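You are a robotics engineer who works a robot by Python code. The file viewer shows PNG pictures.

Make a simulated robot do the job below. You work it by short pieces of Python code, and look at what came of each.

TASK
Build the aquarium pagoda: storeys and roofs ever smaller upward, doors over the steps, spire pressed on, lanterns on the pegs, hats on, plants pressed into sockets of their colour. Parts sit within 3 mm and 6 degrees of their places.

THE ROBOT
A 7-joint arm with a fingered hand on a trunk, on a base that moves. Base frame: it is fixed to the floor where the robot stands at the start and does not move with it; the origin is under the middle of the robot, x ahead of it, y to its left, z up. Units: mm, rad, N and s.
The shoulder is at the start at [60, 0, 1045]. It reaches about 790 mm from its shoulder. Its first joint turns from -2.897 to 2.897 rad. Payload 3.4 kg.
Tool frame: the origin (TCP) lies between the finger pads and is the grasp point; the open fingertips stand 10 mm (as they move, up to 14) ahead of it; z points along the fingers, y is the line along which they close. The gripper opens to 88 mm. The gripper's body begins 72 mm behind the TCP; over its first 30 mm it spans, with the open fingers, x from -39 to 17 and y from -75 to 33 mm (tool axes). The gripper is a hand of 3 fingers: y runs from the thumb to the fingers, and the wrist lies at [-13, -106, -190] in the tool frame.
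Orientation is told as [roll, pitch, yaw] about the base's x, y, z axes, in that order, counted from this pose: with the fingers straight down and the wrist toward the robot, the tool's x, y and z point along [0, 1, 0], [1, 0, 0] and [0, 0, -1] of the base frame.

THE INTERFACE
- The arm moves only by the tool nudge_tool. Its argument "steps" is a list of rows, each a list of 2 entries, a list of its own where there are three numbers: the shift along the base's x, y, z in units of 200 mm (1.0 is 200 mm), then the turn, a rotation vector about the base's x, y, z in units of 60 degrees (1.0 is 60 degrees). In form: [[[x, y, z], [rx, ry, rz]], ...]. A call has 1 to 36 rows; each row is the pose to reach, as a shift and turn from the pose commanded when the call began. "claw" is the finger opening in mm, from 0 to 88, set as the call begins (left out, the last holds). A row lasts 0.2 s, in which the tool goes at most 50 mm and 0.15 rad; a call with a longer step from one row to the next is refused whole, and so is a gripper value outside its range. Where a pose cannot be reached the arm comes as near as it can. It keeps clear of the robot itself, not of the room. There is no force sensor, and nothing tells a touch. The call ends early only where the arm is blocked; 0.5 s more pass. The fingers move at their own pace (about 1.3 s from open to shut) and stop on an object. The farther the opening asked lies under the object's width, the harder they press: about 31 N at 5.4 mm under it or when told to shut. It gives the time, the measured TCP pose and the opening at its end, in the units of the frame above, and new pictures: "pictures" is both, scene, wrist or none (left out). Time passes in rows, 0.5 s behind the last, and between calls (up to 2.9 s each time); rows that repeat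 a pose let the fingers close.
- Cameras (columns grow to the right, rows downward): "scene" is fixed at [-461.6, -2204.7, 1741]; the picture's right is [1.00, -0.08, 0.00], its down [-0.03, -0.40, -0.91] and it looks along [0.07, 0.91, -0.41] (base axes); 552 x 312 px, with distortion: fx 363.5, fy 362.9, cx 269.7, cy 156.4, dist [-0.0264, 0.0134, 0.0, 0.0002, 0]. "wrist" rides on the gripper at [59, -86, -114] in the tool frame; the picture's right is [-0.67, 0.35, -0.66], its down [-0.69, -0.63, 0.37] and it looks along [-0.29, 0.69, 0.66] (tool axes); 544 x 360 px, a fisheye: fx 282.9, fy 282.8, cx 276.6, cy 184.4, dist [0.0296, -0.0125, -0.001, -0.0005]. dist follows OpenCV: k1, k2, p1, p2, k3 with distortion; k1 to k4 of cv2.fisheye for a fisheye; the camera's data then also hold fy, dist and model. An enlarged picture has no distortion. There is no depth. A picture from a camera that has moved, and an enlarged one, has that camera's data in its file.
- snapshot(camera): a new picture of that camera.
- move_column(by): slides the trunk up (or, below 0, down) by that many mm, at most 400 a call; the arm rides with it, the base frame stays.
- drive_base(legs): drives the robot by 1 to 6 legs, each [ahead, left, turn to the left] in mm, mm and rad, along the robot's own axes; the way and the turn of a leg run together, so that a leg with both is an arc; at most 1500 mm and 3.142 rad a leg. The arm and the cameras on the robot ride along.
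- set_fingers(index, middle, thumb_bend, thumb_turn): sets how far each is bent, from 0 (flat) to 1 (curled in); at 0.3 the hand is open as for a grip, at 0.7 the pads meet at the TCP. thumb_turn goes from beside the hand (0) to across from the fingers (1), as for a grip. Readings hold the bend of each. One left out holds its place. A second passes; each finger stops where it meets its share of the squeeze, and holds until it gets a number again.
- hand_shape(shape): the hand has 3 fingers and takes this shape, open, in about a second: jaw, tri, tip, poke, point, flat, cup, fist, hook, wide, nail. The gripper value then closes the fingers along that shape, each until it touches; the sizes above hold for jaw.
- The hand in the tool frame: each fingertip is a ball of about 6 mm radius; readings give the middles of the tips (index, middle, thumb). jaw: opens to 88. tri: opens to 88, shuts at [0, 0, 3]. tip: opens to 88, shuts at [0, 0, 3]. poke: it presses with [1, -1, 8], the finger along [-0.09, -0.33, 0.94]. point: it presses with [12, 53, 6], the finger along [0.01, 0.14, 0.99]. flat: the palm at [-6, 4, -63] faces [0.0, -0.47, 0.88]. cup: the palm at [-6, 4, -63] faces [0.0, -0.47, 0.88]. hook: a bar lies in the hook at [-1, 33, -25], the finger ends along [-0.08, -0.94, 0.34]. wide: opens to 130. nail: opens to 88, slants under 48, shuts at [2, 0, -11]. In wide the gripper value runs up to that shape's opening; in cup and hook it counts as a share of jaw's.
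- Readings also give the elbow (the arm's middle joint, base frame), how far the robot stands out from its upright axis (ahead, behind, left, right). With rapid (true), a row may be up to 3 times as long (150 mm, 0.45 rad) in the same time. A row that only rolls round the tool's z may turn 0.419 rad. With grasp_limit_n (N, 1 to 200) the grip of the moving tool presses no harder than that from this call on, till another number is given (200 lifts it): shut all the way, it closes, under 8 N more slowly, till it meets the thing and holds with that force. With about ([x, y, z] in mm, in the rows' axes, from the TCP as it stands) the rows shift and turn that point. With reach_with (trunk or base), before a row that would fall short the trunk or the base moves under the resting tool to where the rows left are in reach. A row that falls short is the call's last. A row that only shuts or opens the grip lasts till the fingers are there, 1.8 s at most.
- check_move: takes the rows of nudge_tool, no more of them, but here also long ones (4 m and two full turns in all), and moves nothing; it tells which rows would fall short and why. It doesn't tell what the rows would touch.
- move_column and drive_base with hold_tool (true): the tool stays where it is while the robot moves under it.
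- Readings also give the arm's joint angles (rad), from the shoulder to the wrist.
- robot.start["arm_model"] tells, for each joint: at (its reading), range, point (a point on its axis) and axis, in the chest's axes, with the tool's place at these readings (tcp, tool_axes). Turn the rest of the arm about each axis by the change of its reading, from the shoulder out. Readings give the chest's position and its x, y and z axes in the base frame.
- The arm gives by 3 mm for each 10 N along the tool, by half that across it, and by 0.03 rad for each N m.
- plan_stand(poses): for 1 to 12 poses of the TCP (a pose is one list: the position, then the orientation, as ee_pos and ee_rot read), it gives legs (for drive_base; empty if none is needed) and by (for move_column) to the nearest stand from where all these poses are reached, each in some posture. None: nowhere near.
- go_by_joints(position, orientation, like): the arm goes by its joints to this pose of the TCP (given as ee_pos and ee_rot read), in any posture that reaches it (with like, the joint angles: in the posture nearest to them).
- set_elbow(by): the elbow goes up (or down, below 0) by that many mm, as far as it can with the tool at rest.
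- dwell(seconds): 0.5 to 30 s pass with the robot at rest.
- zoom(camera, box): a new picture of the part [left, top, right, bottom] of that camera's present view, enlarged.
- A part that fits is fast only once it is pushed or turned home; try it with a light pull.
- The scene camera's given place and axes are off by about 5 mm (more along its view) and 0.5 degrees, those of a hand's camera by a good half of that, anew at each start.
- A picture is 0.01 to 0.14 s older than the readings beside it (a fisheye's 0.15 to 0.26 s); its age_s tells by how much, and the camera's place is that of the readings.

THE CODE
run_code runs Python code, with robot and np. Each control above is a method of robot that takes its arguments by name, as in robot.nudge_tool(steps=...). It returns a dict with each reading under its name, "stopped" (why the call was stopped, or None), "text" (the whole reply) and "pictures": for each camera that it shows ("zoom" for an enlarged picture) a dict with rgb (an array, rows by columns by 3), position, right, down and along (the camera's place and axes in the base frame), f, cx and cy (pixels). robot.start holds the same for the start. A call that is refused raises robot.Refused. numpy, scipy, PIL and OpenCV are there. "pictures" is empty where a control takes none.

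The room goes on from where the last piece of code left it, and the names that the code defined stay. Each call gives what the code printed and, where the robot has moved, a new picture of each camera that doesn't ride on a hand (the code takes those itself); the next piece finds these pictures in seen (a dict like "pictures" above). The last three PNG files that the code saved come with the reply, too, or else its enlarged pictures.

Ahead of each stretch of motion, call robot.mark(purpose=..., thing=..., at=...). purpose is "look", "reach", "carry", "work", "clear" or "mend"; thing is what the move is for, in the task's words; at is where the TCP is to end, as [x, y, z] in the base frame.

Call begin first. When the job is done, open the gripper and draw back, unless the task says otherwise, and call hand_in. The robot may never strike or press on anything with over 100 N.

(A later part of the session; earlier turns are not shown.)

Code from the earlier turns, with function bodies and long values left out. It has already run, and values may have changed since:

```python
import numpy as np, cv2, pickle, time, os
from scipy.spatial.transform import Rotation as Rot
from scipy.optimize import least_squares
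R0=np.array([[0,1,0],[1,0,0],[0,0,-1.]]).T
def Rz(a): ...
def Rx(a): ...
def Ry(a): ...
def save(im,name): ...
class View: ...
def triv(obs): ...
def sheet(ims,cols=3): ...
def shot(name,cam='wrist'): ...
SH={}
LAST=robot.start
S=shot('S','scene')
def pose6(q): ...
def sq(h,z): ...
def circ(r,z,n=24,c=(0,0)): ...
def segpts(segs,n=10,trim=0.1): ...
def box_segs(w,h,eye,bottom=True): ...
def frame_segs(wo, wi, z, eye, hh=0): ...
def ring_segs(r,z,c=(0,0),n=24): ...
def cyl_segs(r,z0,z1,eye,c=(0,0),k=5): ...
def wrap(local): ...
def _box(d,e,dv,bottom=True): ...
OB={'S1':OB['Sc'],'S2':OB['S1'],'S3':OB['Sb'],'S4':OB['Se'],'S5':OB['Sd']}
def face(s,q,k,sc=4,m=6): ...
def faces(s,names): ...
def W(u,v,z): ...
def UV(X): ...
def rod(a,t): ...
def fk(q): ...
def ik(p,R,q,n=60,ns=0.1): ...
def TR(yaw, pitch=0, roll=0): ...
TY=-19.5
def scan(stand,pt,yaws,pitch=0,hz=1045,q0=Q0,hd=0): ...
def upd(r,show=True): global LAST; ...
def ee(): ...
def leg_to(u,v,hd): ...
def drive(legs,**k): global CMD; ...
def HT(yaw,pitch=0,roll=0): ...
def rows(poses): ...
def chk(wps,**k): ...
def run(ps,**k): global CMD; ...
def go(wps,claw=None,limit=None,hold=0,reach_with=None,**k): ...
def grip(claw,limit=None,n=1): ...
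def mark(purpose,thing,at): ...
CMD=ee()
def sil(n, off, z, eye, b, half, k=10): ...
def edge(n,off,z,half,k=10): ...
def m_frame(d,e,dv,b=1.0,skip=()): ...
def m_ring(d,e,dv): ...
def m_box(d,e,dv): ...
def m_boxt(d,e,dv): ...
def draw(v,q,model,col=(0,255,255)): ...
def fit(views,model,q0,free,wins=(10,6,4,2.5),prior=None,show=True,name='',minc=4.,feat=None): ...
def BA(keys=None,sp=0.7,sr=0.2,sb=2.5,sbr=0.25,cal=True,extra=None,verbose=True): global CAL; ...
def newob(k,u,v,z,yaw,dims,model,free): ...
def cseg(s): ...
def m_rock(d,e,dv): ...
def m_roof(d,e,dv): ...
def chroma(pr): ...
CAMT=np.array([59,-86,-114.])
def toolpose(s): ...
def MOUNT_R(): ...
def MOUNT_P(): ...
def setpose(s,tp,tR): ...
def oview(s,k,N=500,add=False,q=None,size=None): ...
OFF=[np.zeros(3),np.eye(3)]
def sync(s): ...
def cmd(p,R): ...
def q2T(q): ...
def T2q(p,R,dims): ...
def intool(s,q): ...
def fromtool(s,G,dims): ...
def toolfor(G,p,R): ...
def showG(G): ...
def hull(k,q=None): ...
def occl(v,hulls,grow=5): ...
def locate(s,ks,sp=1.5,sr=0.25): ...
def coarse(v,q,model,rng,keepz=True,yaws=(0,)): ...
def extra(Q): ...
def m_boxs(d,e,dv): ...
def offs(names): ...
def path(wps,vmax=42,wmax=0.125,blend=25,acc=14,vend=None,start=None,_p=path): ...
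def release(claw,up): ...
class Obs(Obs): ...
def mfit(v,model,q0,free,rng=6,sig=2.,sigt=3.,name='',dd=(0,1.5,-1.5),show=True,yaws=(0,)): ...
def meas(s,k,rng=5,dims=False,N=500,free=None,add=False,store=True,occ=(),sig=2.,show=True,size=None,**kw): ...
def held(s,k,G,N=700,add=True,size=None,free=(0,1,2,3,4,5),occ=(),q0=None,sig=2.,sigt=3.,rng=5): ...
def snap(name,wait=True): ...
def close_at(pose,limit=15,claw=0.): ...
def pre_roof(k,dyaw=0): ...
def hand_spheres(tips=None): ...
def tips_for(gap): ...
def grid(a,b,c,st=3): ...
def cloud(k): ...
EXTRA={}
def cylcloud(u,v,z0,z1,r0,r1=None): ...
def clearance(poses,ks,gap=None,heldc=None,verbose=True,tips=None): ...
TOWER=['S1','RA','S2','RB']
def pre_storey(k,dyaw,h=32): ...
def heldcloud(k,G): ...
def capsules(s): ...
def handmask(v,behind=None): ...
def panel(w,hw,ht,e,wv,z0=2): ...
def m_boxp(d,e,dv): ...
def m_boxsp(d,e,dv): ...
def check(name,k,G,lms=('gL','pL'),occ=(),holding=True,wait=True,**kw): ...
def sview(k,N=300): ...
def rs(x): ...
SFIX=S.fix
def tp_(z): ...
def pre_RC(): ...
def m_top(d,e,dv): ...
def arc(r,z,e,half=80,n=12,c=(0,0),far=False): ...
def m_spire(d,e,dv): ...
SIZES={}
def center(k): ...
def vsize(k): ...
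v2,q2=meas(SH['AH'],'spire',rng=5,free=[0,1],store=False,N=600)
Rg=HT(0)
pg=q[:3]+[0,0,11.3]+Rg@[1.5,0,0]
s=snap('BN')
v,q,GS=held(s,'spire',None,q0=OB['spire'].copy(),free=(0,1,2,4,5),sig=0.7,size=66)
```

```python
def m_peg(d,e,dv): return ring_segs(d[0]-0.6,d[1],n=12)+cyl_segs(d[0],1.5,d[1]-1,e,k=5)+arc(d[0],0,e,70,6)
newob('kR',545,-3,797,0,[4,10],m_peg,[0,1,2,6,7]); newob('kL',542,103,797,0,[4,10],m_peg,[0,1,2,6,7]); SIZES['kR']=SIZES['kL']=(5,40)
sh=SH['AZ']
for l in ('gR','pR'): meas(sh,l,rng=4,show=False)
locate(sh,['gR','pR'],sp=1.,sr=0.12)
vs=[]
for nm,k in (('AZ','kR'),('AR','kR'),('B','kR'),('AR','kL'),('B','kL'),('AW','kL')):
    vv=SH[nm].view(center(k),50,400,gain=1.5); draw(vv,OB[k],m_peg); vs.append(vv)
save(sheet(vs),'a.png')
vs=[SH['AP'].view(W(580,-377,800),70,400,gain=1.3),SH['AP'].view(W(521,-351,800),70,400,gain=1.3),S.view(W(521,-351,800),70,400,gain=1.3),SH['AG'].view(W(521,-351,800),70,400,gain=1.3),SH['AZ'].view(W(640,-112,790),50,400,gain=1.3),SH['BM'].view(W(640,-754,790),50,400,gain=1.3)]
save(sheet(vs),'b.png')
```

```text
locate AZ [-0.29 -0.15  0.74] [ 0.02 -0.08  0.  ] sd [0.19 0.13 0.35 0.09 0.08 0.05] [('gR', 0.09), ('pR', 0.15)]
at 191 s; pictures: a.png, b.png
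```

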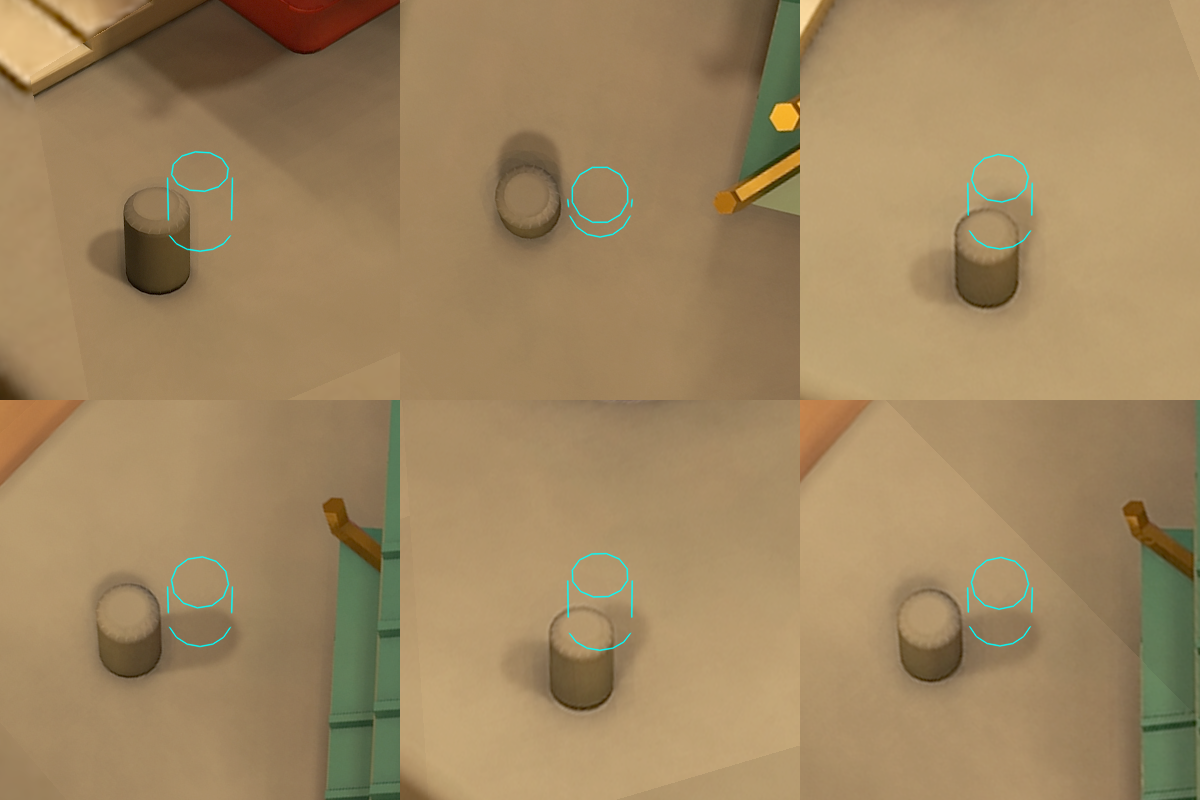

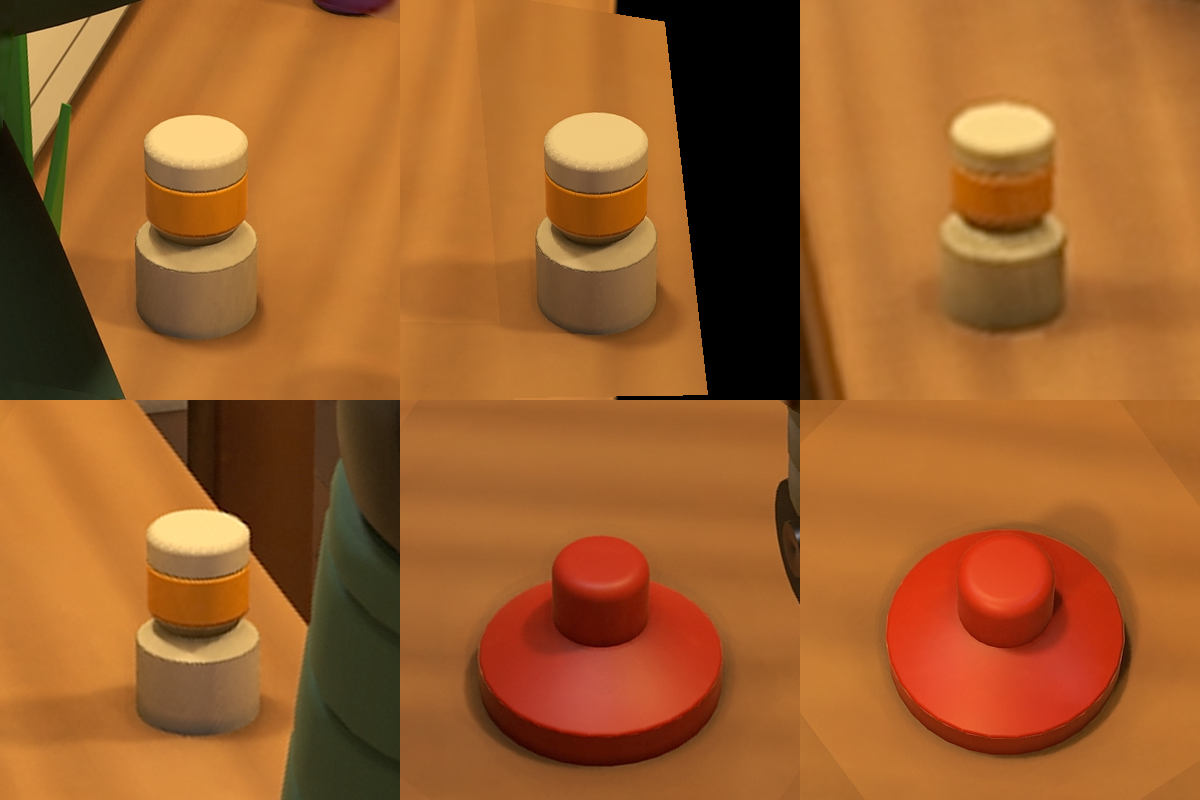

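```python
OB['kR'][:2]=W(536,-3,0)[:2]; OB['kL'][:2]=W(533,100,0)[:2]
for k,nms in (('kR',('AZ','AR','B')),('kL',('AR','B','AW'))):
    vs=[oview(SH[n],k,400) for n in nms]; q,O=fit(vs,m_peg,OB[k],[0,1,2,6,7],wins=(14,10,6,4,3),name=k,minc=2.); OB[k]=q
mark('carry','spire',W(610,48.5,1057))
wps=[(CMD[0]+[0,0,60],CMD[1]),(W(615,-790,975),CMD[1])]
go(wps,blend=20,vmax=35,acc=10)
r=drive([leg_to(160,-40,0.5)]); CURSTAND=5
s=snap('BO'); s.holding=True; v,q,G2=held(s,'spire',GS,free=(0,1,2,4,5),sig=0.7,size=66); print(LAST['finger_gap'],LAST['fingertips'])
save(sheet([v,s.full['rgb']]),'a.png')
```

```text
kR uvz [536.36  -5.36 796.99] yawT 0.00 [ 0.    0.    4.06 10.12] n 61 med 0.58 out 9
kL uvz [533.54  98.16 796.06] yawT 0.00 [ 0.    0.    4.01 10.78] n 61 med 0.45 out 9
t 193.7 stop None uvz [ 616.2 -792.2  974.9] rpy(T) [-0.1 -0.1 -0. ] gap 1.8 q [ 1.86  1.14  1.72  1.93 -1.21  0.91  0.14] elb [ 196. -810. 1158.] chestz 1043.9
   n 10 err(uvz) [ 1.2 -2.2 -0.1] rot [ 0.07  0.03 -0.21]
t 197.0 stop None uvz [ 603.8 -250.6  975.9] rpy(T) [-0.1  0.1  0.2] gap 1.7 q [ 1.86  1.14  1.72  1.93 -1.21  0.91  0.14] elb [ 187. -267. 1156.] chestz 1043.7
stand [155.46 -32.47] 0.5923927606828343
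BO:spire uvz [ 600.96 -243.92  967.49] yawT 0.33 [-1.7 -3.4]  inl 17/56 med 0.52
in tool [ 6.84 -1.58  9.3 ] rot [ 0.01 -1.51 -3.44]
1.7 [[1.7, 18.1, 5.8], [-9.0, -0.2, 0.9], [-1.8, -3.1, 0.7]]
at 197 s; pictures: scene, a.png
```

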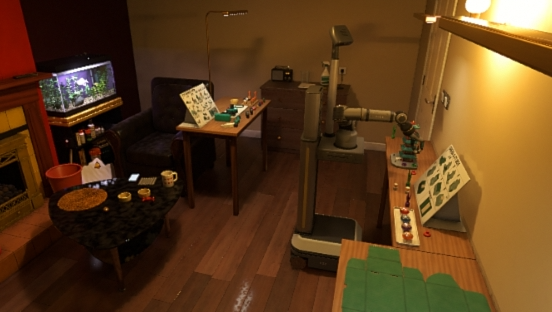

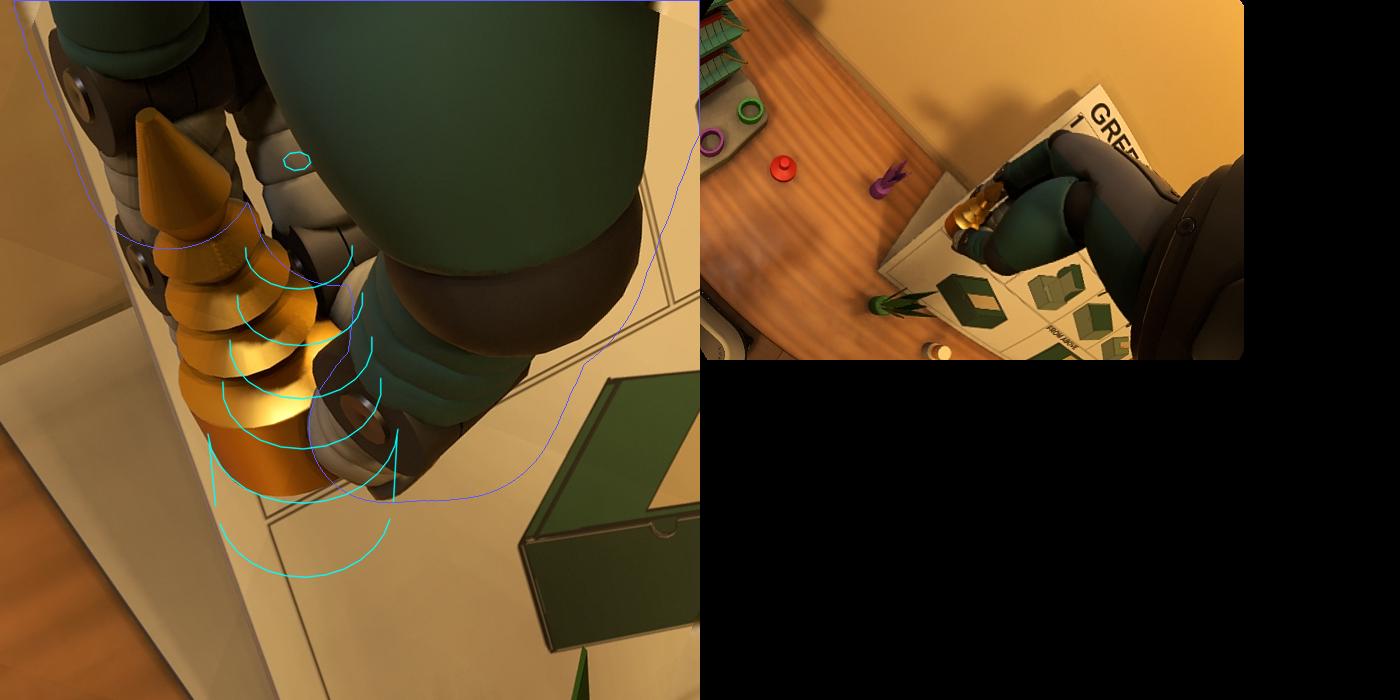

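```python
tp,tR=toolpose(s)
def sp_from(x):
    R=tR@R0.T; Rw=Rx(x[3])@Ry(x[4]); return T2q(tp+tR@x[:3],R@Rw,OB['spire'][6:])
pts=[(47,(149,116)),(37,(188,199)),(19,(247,345)),(13,(266,395))]
def rs(x):
    q=sp_from(x); p,R=pose6(q); r=[(v.proj(p+R@[0,0,z])[0]-uv)/(2 if z==47 else 6) for z,uv in pts]
    c=v.s.cam(p+R@[0,0,19])@v.Rv; r.append([(7.3*v.f/c[0,2]-69)/1.5]); return np.concatenate(r)
o=least_squares(rs,[8,8,9,0,0]); print(o.x,o.fun.round(1))
q0=sp_from(o.x); v2=oview(s,'spire',800,q=q0,size=66,add=True); v2.mask[:]=False
tb=np.zeros(v2.mask.shape,np.uint8); cv2.fillPoly(tb,[np.array([[430,0],[800,0],[800,800],[430,800]])],1)
v2=s.view(q0[:3]+pose6(q0)[1]@[0,0,20],66,800,gain=1.3); v2.mask=np.zeros((800,800),bool)
q=mfit(v2,m_spire,q0,[0,1,2,4,5],rng=2,sig=3,sigt=10); G2=intool(s,q); showG(G2)
for c in np.array(LAST['fingertips']):
    d=G2[1].T@(c-G2[0]); print('tip in spire frame',d.round(1),'radial',np.hypot(d[0],d[1]).round(1),'az',np.degrees(np.arctan2(d[1],d[0])).round())
v2.dots(np.array(LAST['fingertips'])@tR.T+tp,r=5)
sc=shot('S_BO','scene'); sc.fix=SFIX; sc.add(tp,120)
save(sheet([v2,sc.view(tp+[0,0,20],130,800,gain=1.5)]),'a.png')
```

```text
[ 0.67  8.06 20.24 -7.72 20.41] [ 0.  -0.2 -0.3  0.7  0.1  0.4  0.1 -0.5 -0.1]
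 uvz [ 612.01 -250.44  963.94] yawT 0.32 [-14.58   5.48]  inl 52/90 med 0.34
in tool [ 0.27  9.44 12.87] rot [ -0.   -14.39   5.44]
tip in spire frame [ 7.9 -0.4  8. ] radial 8.0 az -3.0
tip in spire frame [-10.5 -12.    8.3] radial 15.9 az -131.0
tip in spire frame [-13.5  -5.   10. ] radial 14.5 az -160.0
at 197 s; pictures: a.png
```

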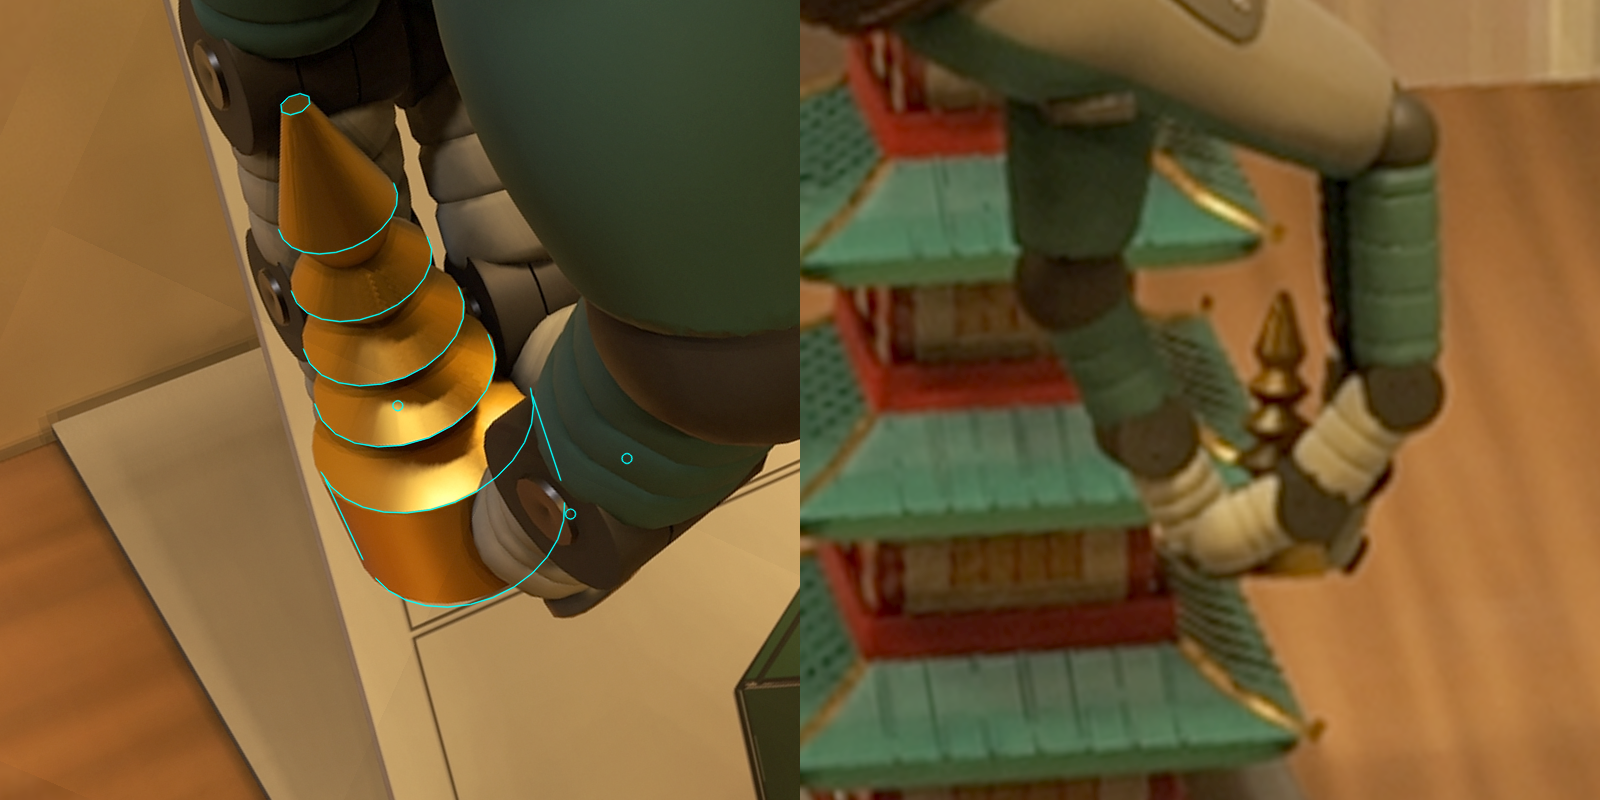

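```python
d=G2[0]+G2[1]@[0,0,20]-CAMT; d/=np.linalg.norm(d)
for de in (0,-3,-5,-7):
    qq=fromtool(s,(G2[0]+de*d,G2[1]),OB['spire'][6:]); dw=tR@d
    q_,O=fit([v2],m_spire,qq,[0,1,2,4,5],wins=(8,6,4,3),show=False,prior=lambda x:np.r_[(x[:3]-qq[:3])@dw*20]); r=O[0].res(q_); G_2=intool(s,q_)
    print(de,G_2[0].round(1),np.degrees(Rot.from_matrix(R0@G_2[1]).as_euler('ZXY')).round(1),np.exp(-(r/0.8)**2).sum().round(1),[(round(float(np.hypot(*(G_2[1].T@(c-G_2[0]))[:2])),1),round(float((G_2[1].T@(c-G_2[0]))[2]),1)) for c in np.array(LAST['fingertips'])])
    if de==-5: GS=G_2
for l in ('gR','pR'): meas(s,l,add=True,rng=8,occ=['RA','RB'],show=False)
locate(s,['gR','pR'],sp=3,sr=0.2); sync(s)
Rt_=Rz(TY); AX=W(560,-140,0)[:2]
mark('mend','spire',tp_(779.4)[0])
wps=[tp_(850),tp_(789)]
clearance(path(wps,blend=15),TOWER+['gplant','hat1','board'])
chk(wps); go(wps,blend=15,vmax=30,acc=10)
s=snap('BP'); s.holding=True; print(LAST['fingertips'])
q0=fromtool(s,GS,OB['spire'][6:]); s.add(q0[:3]+[0,0,20],70); v2=s.view(q0[:3]+[0,0,20],66,700,gain=1.3); v2.mask=np.zeros((700,700),bool)
q=mfit(v2,m_spire,q0,[0,1,2,4,5],rng=2,sig=0.3,sigt=10,dd=(0,)); G2=intool(s,q); showG(G2)
save(sheet([v2,s.full['rgb']]),'a.png')
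```

```text
0 [ 0.3  9.5 12.9] [ -0.  -14.3   5.3] 43.2 [(7.9, 7.9), (15.9, 8.3), (14.5, 10.0)]
-3 [ 1.4  8.2 10.3] [ -0.  -14.6   3.5] 38.6 [(9.7, 5.0), (15.2, 5.9), (13.0, 7.8)]
-5 [2.  7.2 8.6] [ -0.  -15.1   2.6] 38.9 [(10.8, 3.1), (14.7, 4.2), (12.0, 6.1)]
-7 [2.6 6.2 6.9] [ -0.  -15.5   1.6] 30.2 [(11.9, 1.1), (14.3, 2.5), (11.2, 4.5)]
locate BO [ 0.28  1.29 -1.21] [ 0.06 -0.04 -0.01] sd [0.57 0.47 0.69 0.14 0.14 0.08] [('gR', 0.13), ('pR', 0.09)]
OFF [ 0.92 -1.19  0.3 ] [ 0.08  0.11 -0.06]
clear: {'table': (6.9, 'finger', 8), 'gplant': (44.9, 'finger', 1)}
9 rows: every row is in reach
fingertips at the last pose, as now bent (base frame): [[491.0, -324.0, 792.0], [470.0, -329.0, 794.0], [469.0, -321.0, 795.0]]
t 200.2 stop None uvz [ 552.  -144.1  796.4] rpy(T) [15.  -2.3 -0.1] gap 0.1 q [ 1.91  1.3   1.23  2.33 -1.75  0.42  0.6 ] elb [ 168. -282. 1105.] chestz 1045.1
   n 11 err(uvz) [-1.4  1.3 -0.3] rot [-0.21  0.11 -0.04]
[[4.9, -5.5, -0.7], [-10.1, 5.1, 3.1], [-3.8, 3.0, -1.0]]
 uvz [ 559.85 -138.08  788.85] yawT -0.24 [ 1.73 -1.62]  inl 15/90 med 0.43
in tool [3.26 7.39 8.97] rot [ -0.08 -13.42   0.73]
at 201 s; pictures: scene, a.png
```

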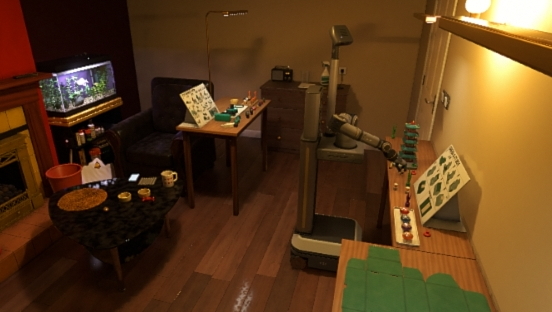

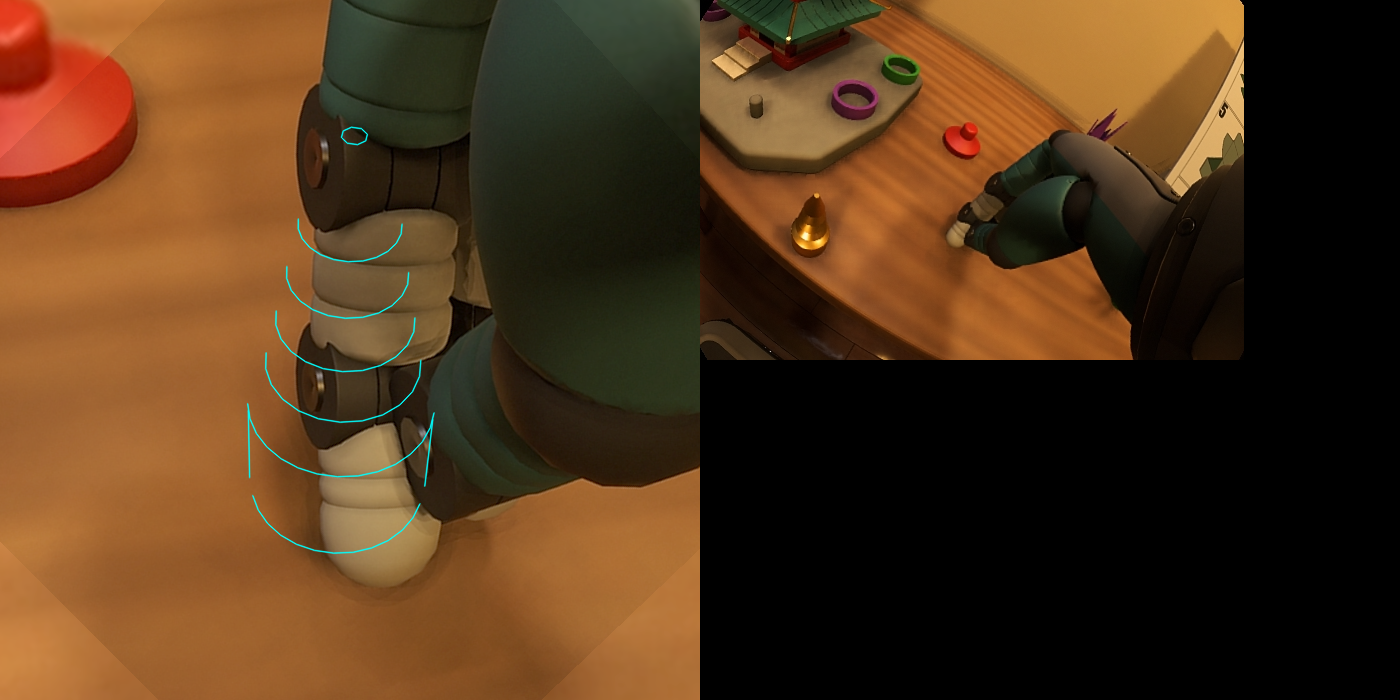

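```python
s=snap('BQ')
for l in ('gR','pR'): meas(s,l,add=True,rng=5,occ=['RA','RB'],show=False)
locate(s,['gR','pR'],sp=1.5,sr=0.15)
def fullray(s,u,w):
    p=s.full; K=np.array([[p['f'],0,p['cx']],[0,p['fy'],p['cy']],[0,0,1.]])
    x,y=cv2.fisheye.undistortPoints(np.array([[[u,w]]],float),K,np.array(p['dist'],float))[0,0]; o,R=s.pose(); return o,R@np.array([x,y,1])
def fullz(s,u,w,z): o,d=fullray(s,u,w); return o+d*(z-o[2])/d[2]
X=fullz(s,116,195,779.4+47); print(UV(X))
OB['spire'][:6]=[X[0],X[1],779.4,TY,0,0]
v,q=meas(s,'spire',add=True,rng=6,free=[0,1],store=False,N=600); OB['spire']=q
v,q2=meas(s,'spire',rng=2,free=[0,1,2,4,5],store=False,N=600)
save(sheet([v,s.full['rgb']]),'a.png')
```

```text
locate BQ [-0.13 -0.63  0.91] [-0.   -0.05  0.05] sd [0.24 0.13 0.35 0.1  0.08 0.06] [('gR', 0.15), ('pR', 0.1)]
[507.  -81.1 826.4]
BQ:spire uvz [506.25 -77.59 779.4 ] yawT 0.00 [0. 0.]  inl 67/90 med 0.31
BQ:spire uvz [506.35 -77.5  779.  ] yawT 0.00 [-0.04  0.06]  inl 67/90 med 0.29
at 202 s; pictures: scene, a.png
```

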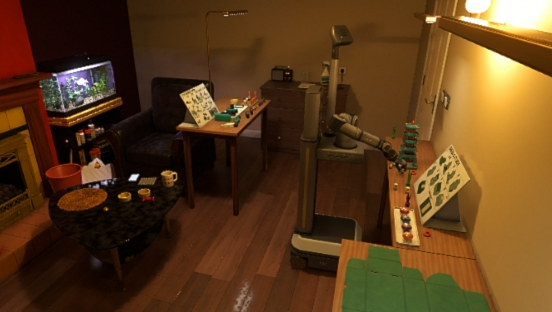

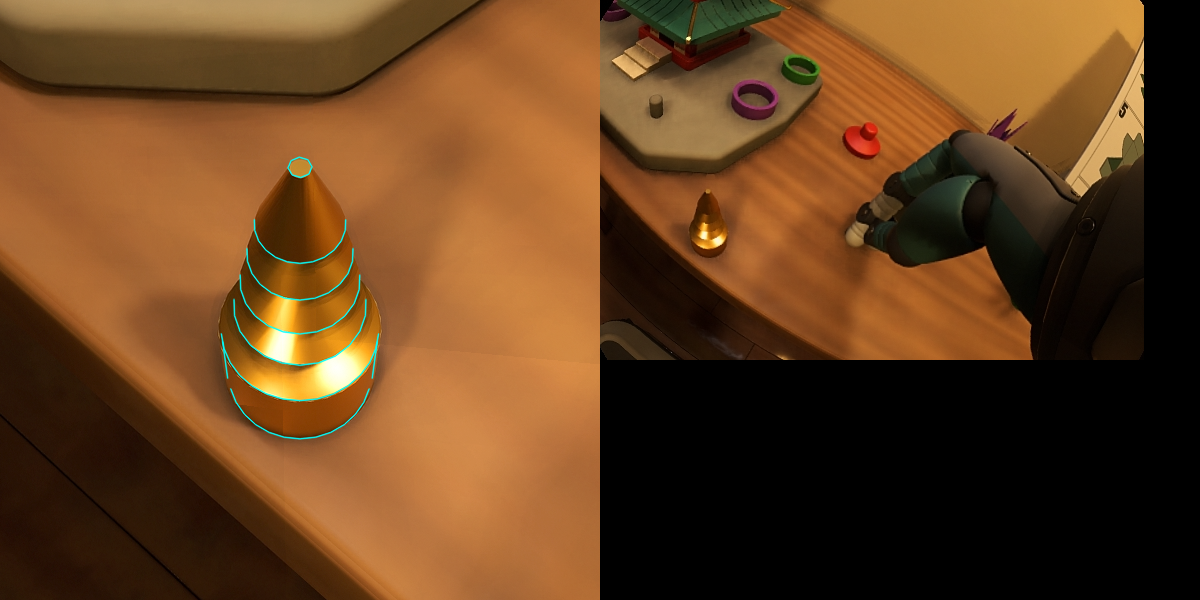

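```python
sync(s); Rg=HT(0); pg=OB['spire'][:3]+[0,0,10.8]+Rg@[2,0,0]
mark('mend','spire',pg)
wps=[(CMD[0]+[0,0,40],CMD[1]),cmd(pg+W(70,0,85),Rg)]
clearance(path(wps,blend=15),TOWER+['gplant','hat1','board'],gap=40)
go(wps,blend=15,claw=38)
r=drive([[-70.,0.,0.]]); CURSTAND=6
s=snap('BR'); v,q=meas(s,'spire',add=True,rng=8,free=[0,1],store=False,N=600); showG(intool(s,q))
save(sheet([v,s.full['rgb']]),'a.png')
```

```text
OFF [ 1.4  -1.2  -0.52] [ 0.01 -0.05  0.13]
clear: {'table': (16.6, 'finger', 0)}
t 203.5 stop None uvz [577.  -76.  874.7] rpy(T) [-0.1 -0.1  0.2] gap 37.6 q [ 1.66  1.02  1.56  2.45 -1.84  0.74  1.11] elb [ 235. -252. 1180.] chestz 1043.9
   n 7 err(uvz) [-0.7  0.8  0. ] rot [-0.13 -0.01  0.06]
t 204.7 stop None uvz [506.3 -77.3 874.7] rpy(T) [-0.  -0.1  0.2] gap 37.6 q [ 1.66  1.02  1.56  2.45 -1.84  0.74  1.11] elb [ 162. -258. 1177.] chestz 1043.6
stand [ 87.18 -36.49] 0.7642800992220806
BR:spire uvz [506.16 -77.73 779.4 ] yawT 0.00 [0. 0.]  inl 69/90 med 0.35
in tool [ 0.12 -1.44 95.55] rot [-0.26  0.02  0.11]
at 205 s; pictures: scene, a.png
```

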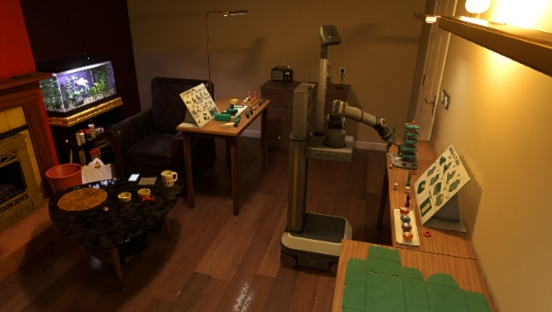

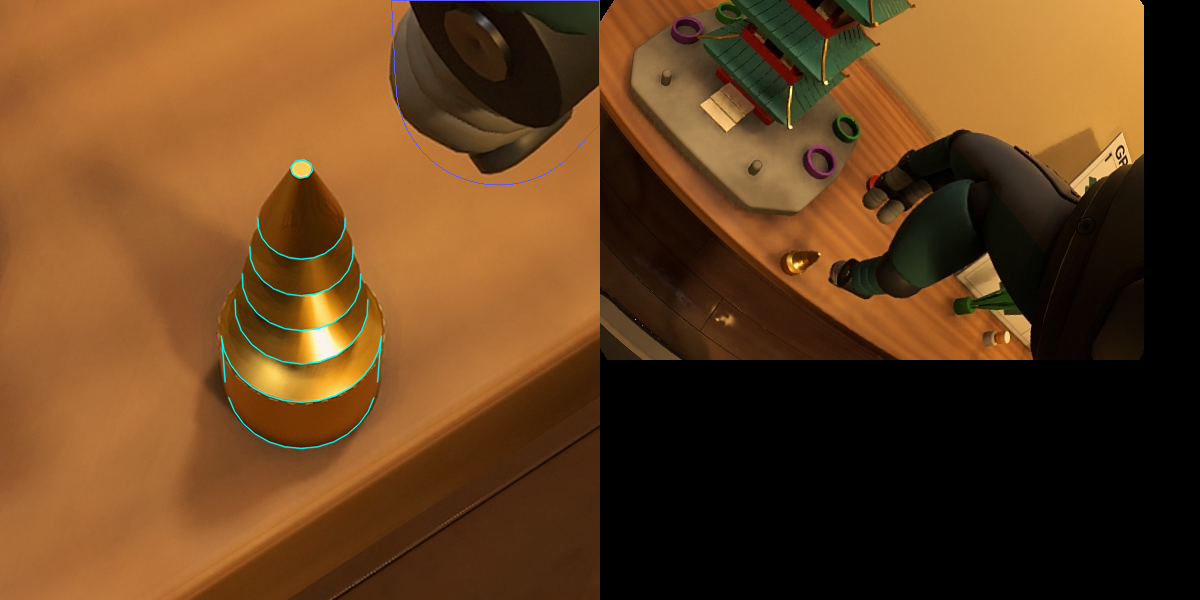

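```python
for l in ('gR','pR'): meas(s,l,add=True,rng=5,occ=['RA','RB'],show=False)
locate(s,['gR','pR'],sp=2,sr=0.15); s.add(center('kR'),40); s.add(center('kL'),40)
v,q=meas(s,'spire',rng=4,free=[0,1],store=False,N=600); OB['spire']=q
sync(s); pg=q[:3]+[0,0,11.0]+Rg@[2,0,0]
chk([cmd(pg,Rg)]); go([cmd(pg,Rg)],vmax=25,acc=10,claw=32)
s=snap('BS')
for l in ('gR','pR'): meas(s,l,add=True,rng=5,occ=['RA','RB'],show=False)
locate(s,['gR','pR'],sp=2,sr=0.15)
v,q=meas(s,'spire',add=True,rng=3,free=[0,1],store=False,N=700); showG(intool(s,q)); print(LAST['fingertips'])
v.dots(np.array(LAST['fingertips'])@toolpose(s)[1].T+toolpose(s)[0],r=5)
save(sheet([v]),'a.png')
```

```text
locate BR [ 0.1   1.12 -0.37] [-0.03 -0.08 -0.01] sd [0.2  0.2  0.44 0.12 0.09 0.05] [('gR', 0.19), ('pR', 0.14)]
BR:spire uvz [506.2  -76.55 779.4 ] yawT 0.00 [0. 0.]  inl 64/90 med 0.29
OFF [-1.26 -0.65  0.12] [ 0.05  0.07 -0.05]
5 rows: every row is in reach
fingertips at the last pose, as now bent (base frame): [[477.0, -243.0, 787.0], [472.0, -256.0, 787.0], [427.0, -231.0, 787.0]]
t 206.8 stop None uvz [505.8 -74.3 790.1] rpy(T) [-0.  -0.1  0.2] gap 32.4 q [ 1.5   1.19  1.23  2.43 -2.3   0.76  1.34] elb [ 199. -275. 1131.] chestz 1043.6
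   n 6 err(uvz) [ 0.9  0.9 -0.4] rot [-0.05 -0.13  0.24]
locate BS [-0.8  -0.31  0.14] [-0.05  0.    0.02] sd [0.33 0.23 0.3  0.1  0.07 0.05] [('gR', 0.15), ('pR', 0.08)]
BS:spire uvz [505.66 -76.39 779.4 ] yawT 0.00 [0. 0.]  inl 17/33 med 0.52
in tool [-1.99 -0.29 11.94] rot [-0.27 -0.02  0.12]
[[4.7, 21.7, 2.8], [-9.0, 21.8, 2.7], [-0.1, -22.1, 2.2]]
at 207 s; pictures: scene, a.png
```

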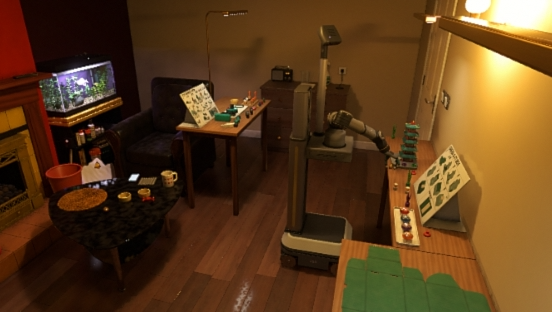

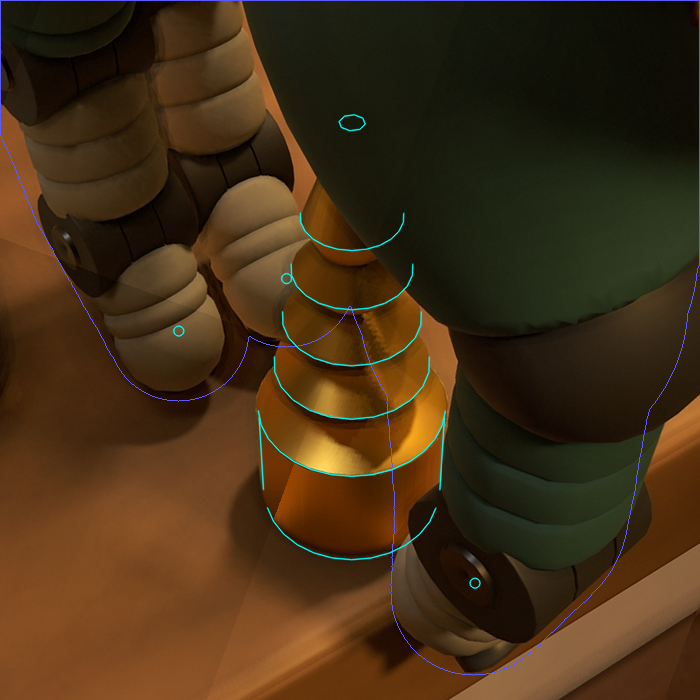

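```python
OB['spire']=q
grip(13,limit=10)
s=snap('BT'); s.holding=True; print(LAST['finger_gap'],LAST['fingertips'],LAST['bend'])
v,q,GS=held(s,'spire',None,q0=OB['spire'].copy(),free=(0,1,2,4,5),sig=0.4,size=66,rng=2)
v.dots(np.array(LAST['fingertips'])@toolpose(s)[1].T+toolpose(s)[0],r=5)
save(sheet([v]),'a.png')
```

```text
t 209.1 stop None uvz [505.9 -74.4 790.3] rpy(T) [-0.  -0.1  0.2] gap 12.8 q [ 1.5   1.19  1.23  2.43 -2.3   0.76  1.34] elb [ 199. -275. 1131.] chestz 1043.6
   n 1 err(uvz) [ 1.   0.8 -0.2] rot [-0.05 -0.13  0.24]
   tips [[4.5, 9.1, 3.2], [-9.0, 10.4, 3.2], [0.9, -13.0, 1.6]] bend [0.68, 0.66, 0.63, 1.0]
12.4 [[4.7, 10.2, 2.9], [-10.1, 11.4, 2.8], [0.2, -15.4, 3.3]] [0.66, 0.65, 0.63, 1.0]
BT:spire uvz [506.39 -76.27 780.98] yawT 0.00 [-0.87 -2.34]  inl 26/35 med 0.33
in tool [-2.19 -0.37 10.42] rot [-0.25 -0.94 -2.21]
at 210 s; pictures: scene, a.png
```

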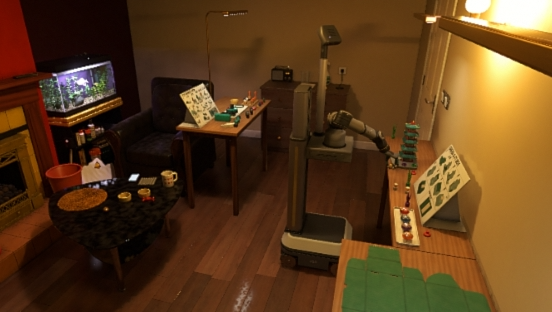

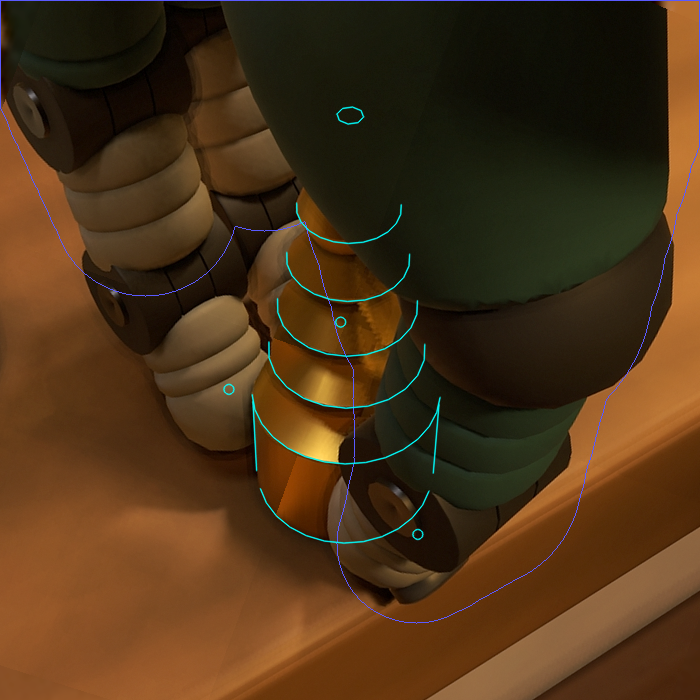

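```python
mark('carry','spire',W(610,48.5,1057))
go([(CMD[0]+W(14,-6,14),CMD[1])],vmax=10,acc=6)
s=snap('BU'); s.holding=True; print(LAST['finger_gap'],LAST['fingertips'],LAST['bend'])
v,q,G1=held(s,'spire',GS,free=(0,1,2,4,5),sig=0.4,size=66,rng=2)
upd(robot.dwell(seconds=1.5),show=False)
s=snap('BV',wait=False); s.holding=True; print(LAST['finger_gap'],LAST['fingertips'],LAST['bend'])
v2,q,G2=held(s,'spire',G1,free=(0,1,2,4,5),sig=0.4,size=66,rng=2)
save(sheet([v,v2]),'a.png')
```

```text
t 211.0 stop None uvz [520.8 -81.1 804.4] rpy(T) [-0.  -0.1  0.2] gap 13.3 q [ 1.49  1.15  1.27  2.39 -2.19  0.73  1.28] elb [ 199. -272. 1141.] chestz 1043.6
   n 4 err(uvz) [ 1.9  0.1 -0.1] rot [-0.05 -0.13  0.24]
13.6 [[4.7, 10.2, 2.9], [-8.9, 10.9, 2.9], [0.1, -15.0, 1.7]] [0.67, 0.65, 0.62, 1.0]
BU:spire uvz [518.54 -82.05 793.3 ] yawT -0.02 [-0.27 -0.08]  inl 27/34 med 0.25
in tool [-2.08 -0.76 10.78] rot [-0.25 -0.25 -0.02]
11.3 [[4.6, 9.3, 3.6], [-8.5, 11.6, 3.8], [0.1, -14.8, 2.9]] [0.66, 0.65, 0.63, 1.0]
BV:spire uvz [518.18 -82.85 792.42] yawT -0.02 [-3.54  0.05]  inl 31/36 med 0.25
in tool [-2.85 -1.03 11.65] rot [-0.24 -3.53  0.11]
at 213 s; pictures: scene, a.png
```

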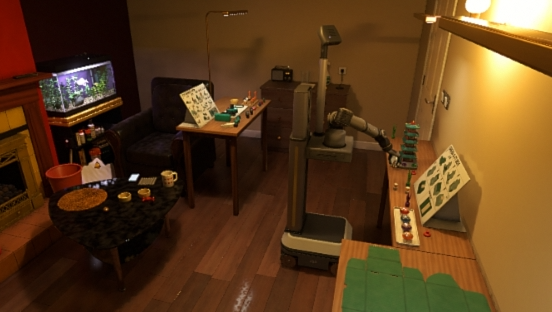

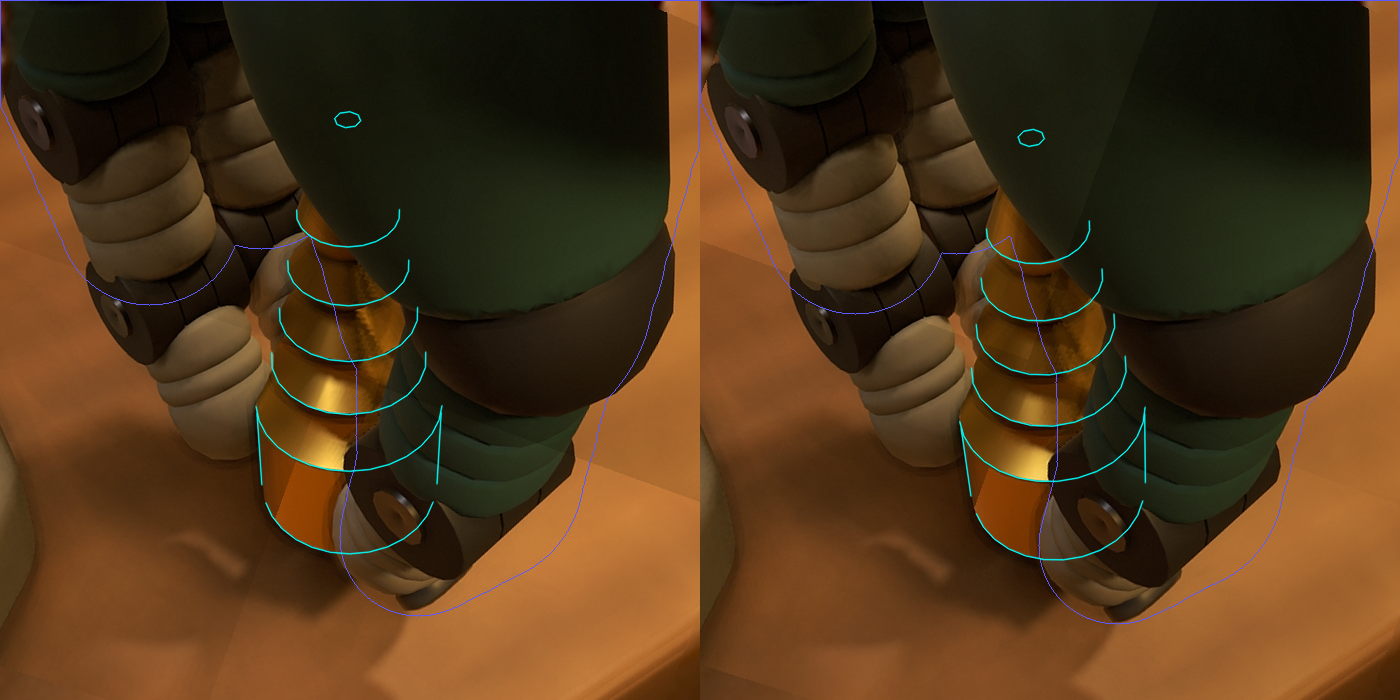

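```python
def toolview(s,c,size,N=600,gain=1.6):
    tp,tR=toolpose(s); return s.view(tp+tR@np.array(c,float),size,N,up=-tR[:,2],gain=gain)
vs=[toolview(SH[n],[-2,0,-6],55,500) for n in ('BT','BU','BV')]
g=[cv2.cvtColor(x.im,cv2.COLOR_RGB2GRAY) for x in vs]
def edges(a): 
    a=cv2.GaussianBlur(np.log(a.astype(np.float32)+8),(0,0),1.2); return (np.hypot(cv2.Sobel(a,cv2.CV_32F,1,0),cv2.Sobel(a,cv2.CV_32F,0,1))*700).clip(0,255).astype(np.uint8)
ov=lambda a,b:np.dstack([edges(a),edges(b),edges(b)])
save(sheet(vs+[ov(g[0],g[1]),ov(g[1],g[2])]),'a.png')
```

```text
at 213 s; pictures: a.png
```

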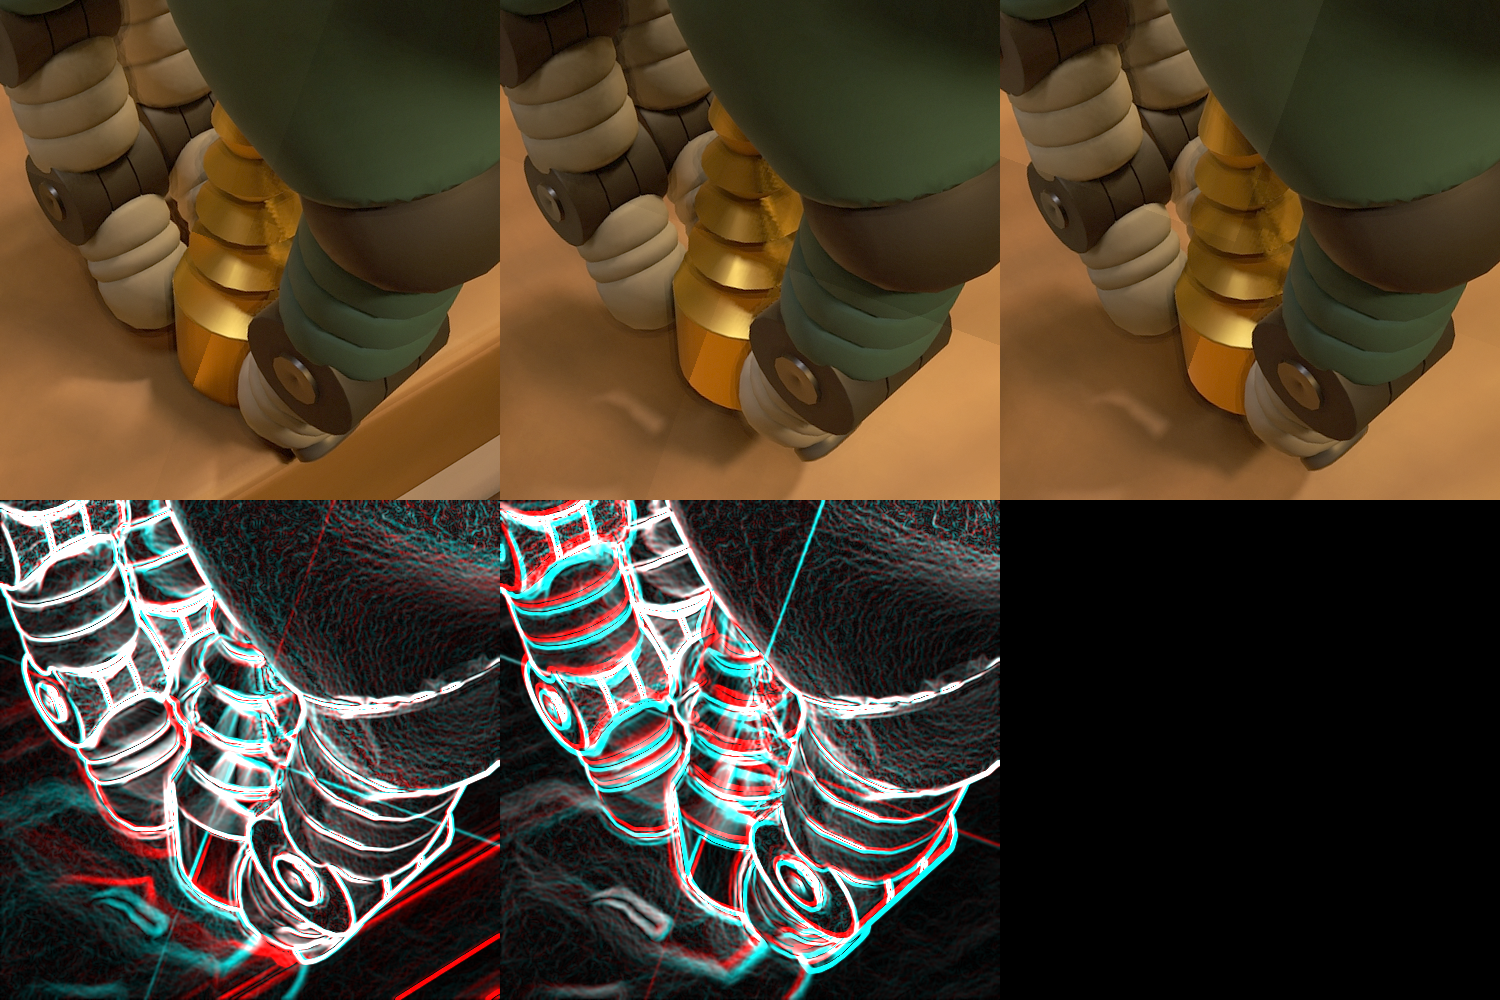

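```python
GS=G2; OFF[0]=W(-1.0,-0.5,0); OFF[1]=np.eye(3)
rt=OB['RT']; AX=rt[:2].copy(); Rt_=Rz(TY); zs=rt[2]
hc=np.r_[circ(9,0,12),circ(9,13,12)]@GS[1].T+GS[0]
wps=[(W(525,-75,980),CMD[1]),(W(575,-5,1098),tp_(0)[1]),tp_(zs+34),tp_(zs+15)]
clearance(path(wps,blend=20),TOWER+['peg'],heldc=hc)
chk(wps,blend=20); go(wps,blend=20,vmax=38,acc=12)
s=snap('BW'); s.holding=True; print(LAST['finger_gap'],LAST['fingertips'],LAST['bend'])
for l in ('gL','pL'): meas(s,l,add=True,rng=5,occ=['RA','RB','RD','RC'],show=False)
locate(s,['gL','pL'],sp=1.5,sr=0.12)
v,q,G2=held(s,'spire',GS,free=(0,1,2,4,5),sig=0.4,size=66,rng=3,sigt=6)
def hull(k,q=None,_h=hull):
    if k in HULLS:
        q=OB[k] if q is None else q; p,R=pose6(q); return [P@R.T+p for P in HULLS[k]]
    return _h(k,q)
HULLS={'spire':[np.r_[circ(9.3,0),circ(9.3,13),circ(7.5,19),circ(1.2,47)]]}
v2,q2=meas(s,'RT',add=True,occ=['spire'],rng=3,N=700,size=105,store=False,sig=0.7,free=[0,1,2,3]); print('RT known',UV(rt))
save(sheet([v,v2]),'a.png')
```

```text
clear: {'peg': (6.4, 'held', 12), 'RT': (15.1, 'held', 12), 'table': (26.2, 'held', 0), 'S5': (36.0, 'held', 12)}
13 rows: every row is in reach
fingertips at the last pose, as now bent (base frame): [[603.0, -155.0, 1069.0], [601.0, -168.0, 1068.0], [578.0, -151.0, 1069.0]]
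t 216.3 stop None uvz [ 611.6   49.6 1071.2] rpy(T) [3.5 0.1 0.2] gap 12.3 q [ 1.07  0.74  1.73  1.73 -1.16  1.06  0.87] elb [ 261. -166. 1239.] chestz 1042.7
   n 14 err(uvz) [ 1.8 -0.5 -1.6] rot [-0.04  0.24 -0.05]
12.3 [[4.4, 10.6, 3.4], [-9.2, 11.6, 3.5], [0.1, -14.8, 2.9]] [0.67, 0.65, 0.63, 1.0]
locate BW [ 0.96 -1.53  0.58] [-0.05 -0.07  0.04] sd [0.49 0.51 0.33 0.11 0.11 0.04] [('gL', 0.22), ('pL', 0.14)]
BW:spire uvz [ 611.28   48.49 1058.66] yawT -0.00 [ 5.89 -2.44]  inl 28/33 med 0.24
in tool [-2.17 -0.63 11.74] rot [-0.26  2.34 -2.31]
BW:RT uvz [ 609.11   48.46 1045.34] yawT 0.87 [0. 0.]  inl 55/66 med 0.25
RT known [ 609.8   48.5 1046. ]
at 217 s; pictures: scene, a.png
```

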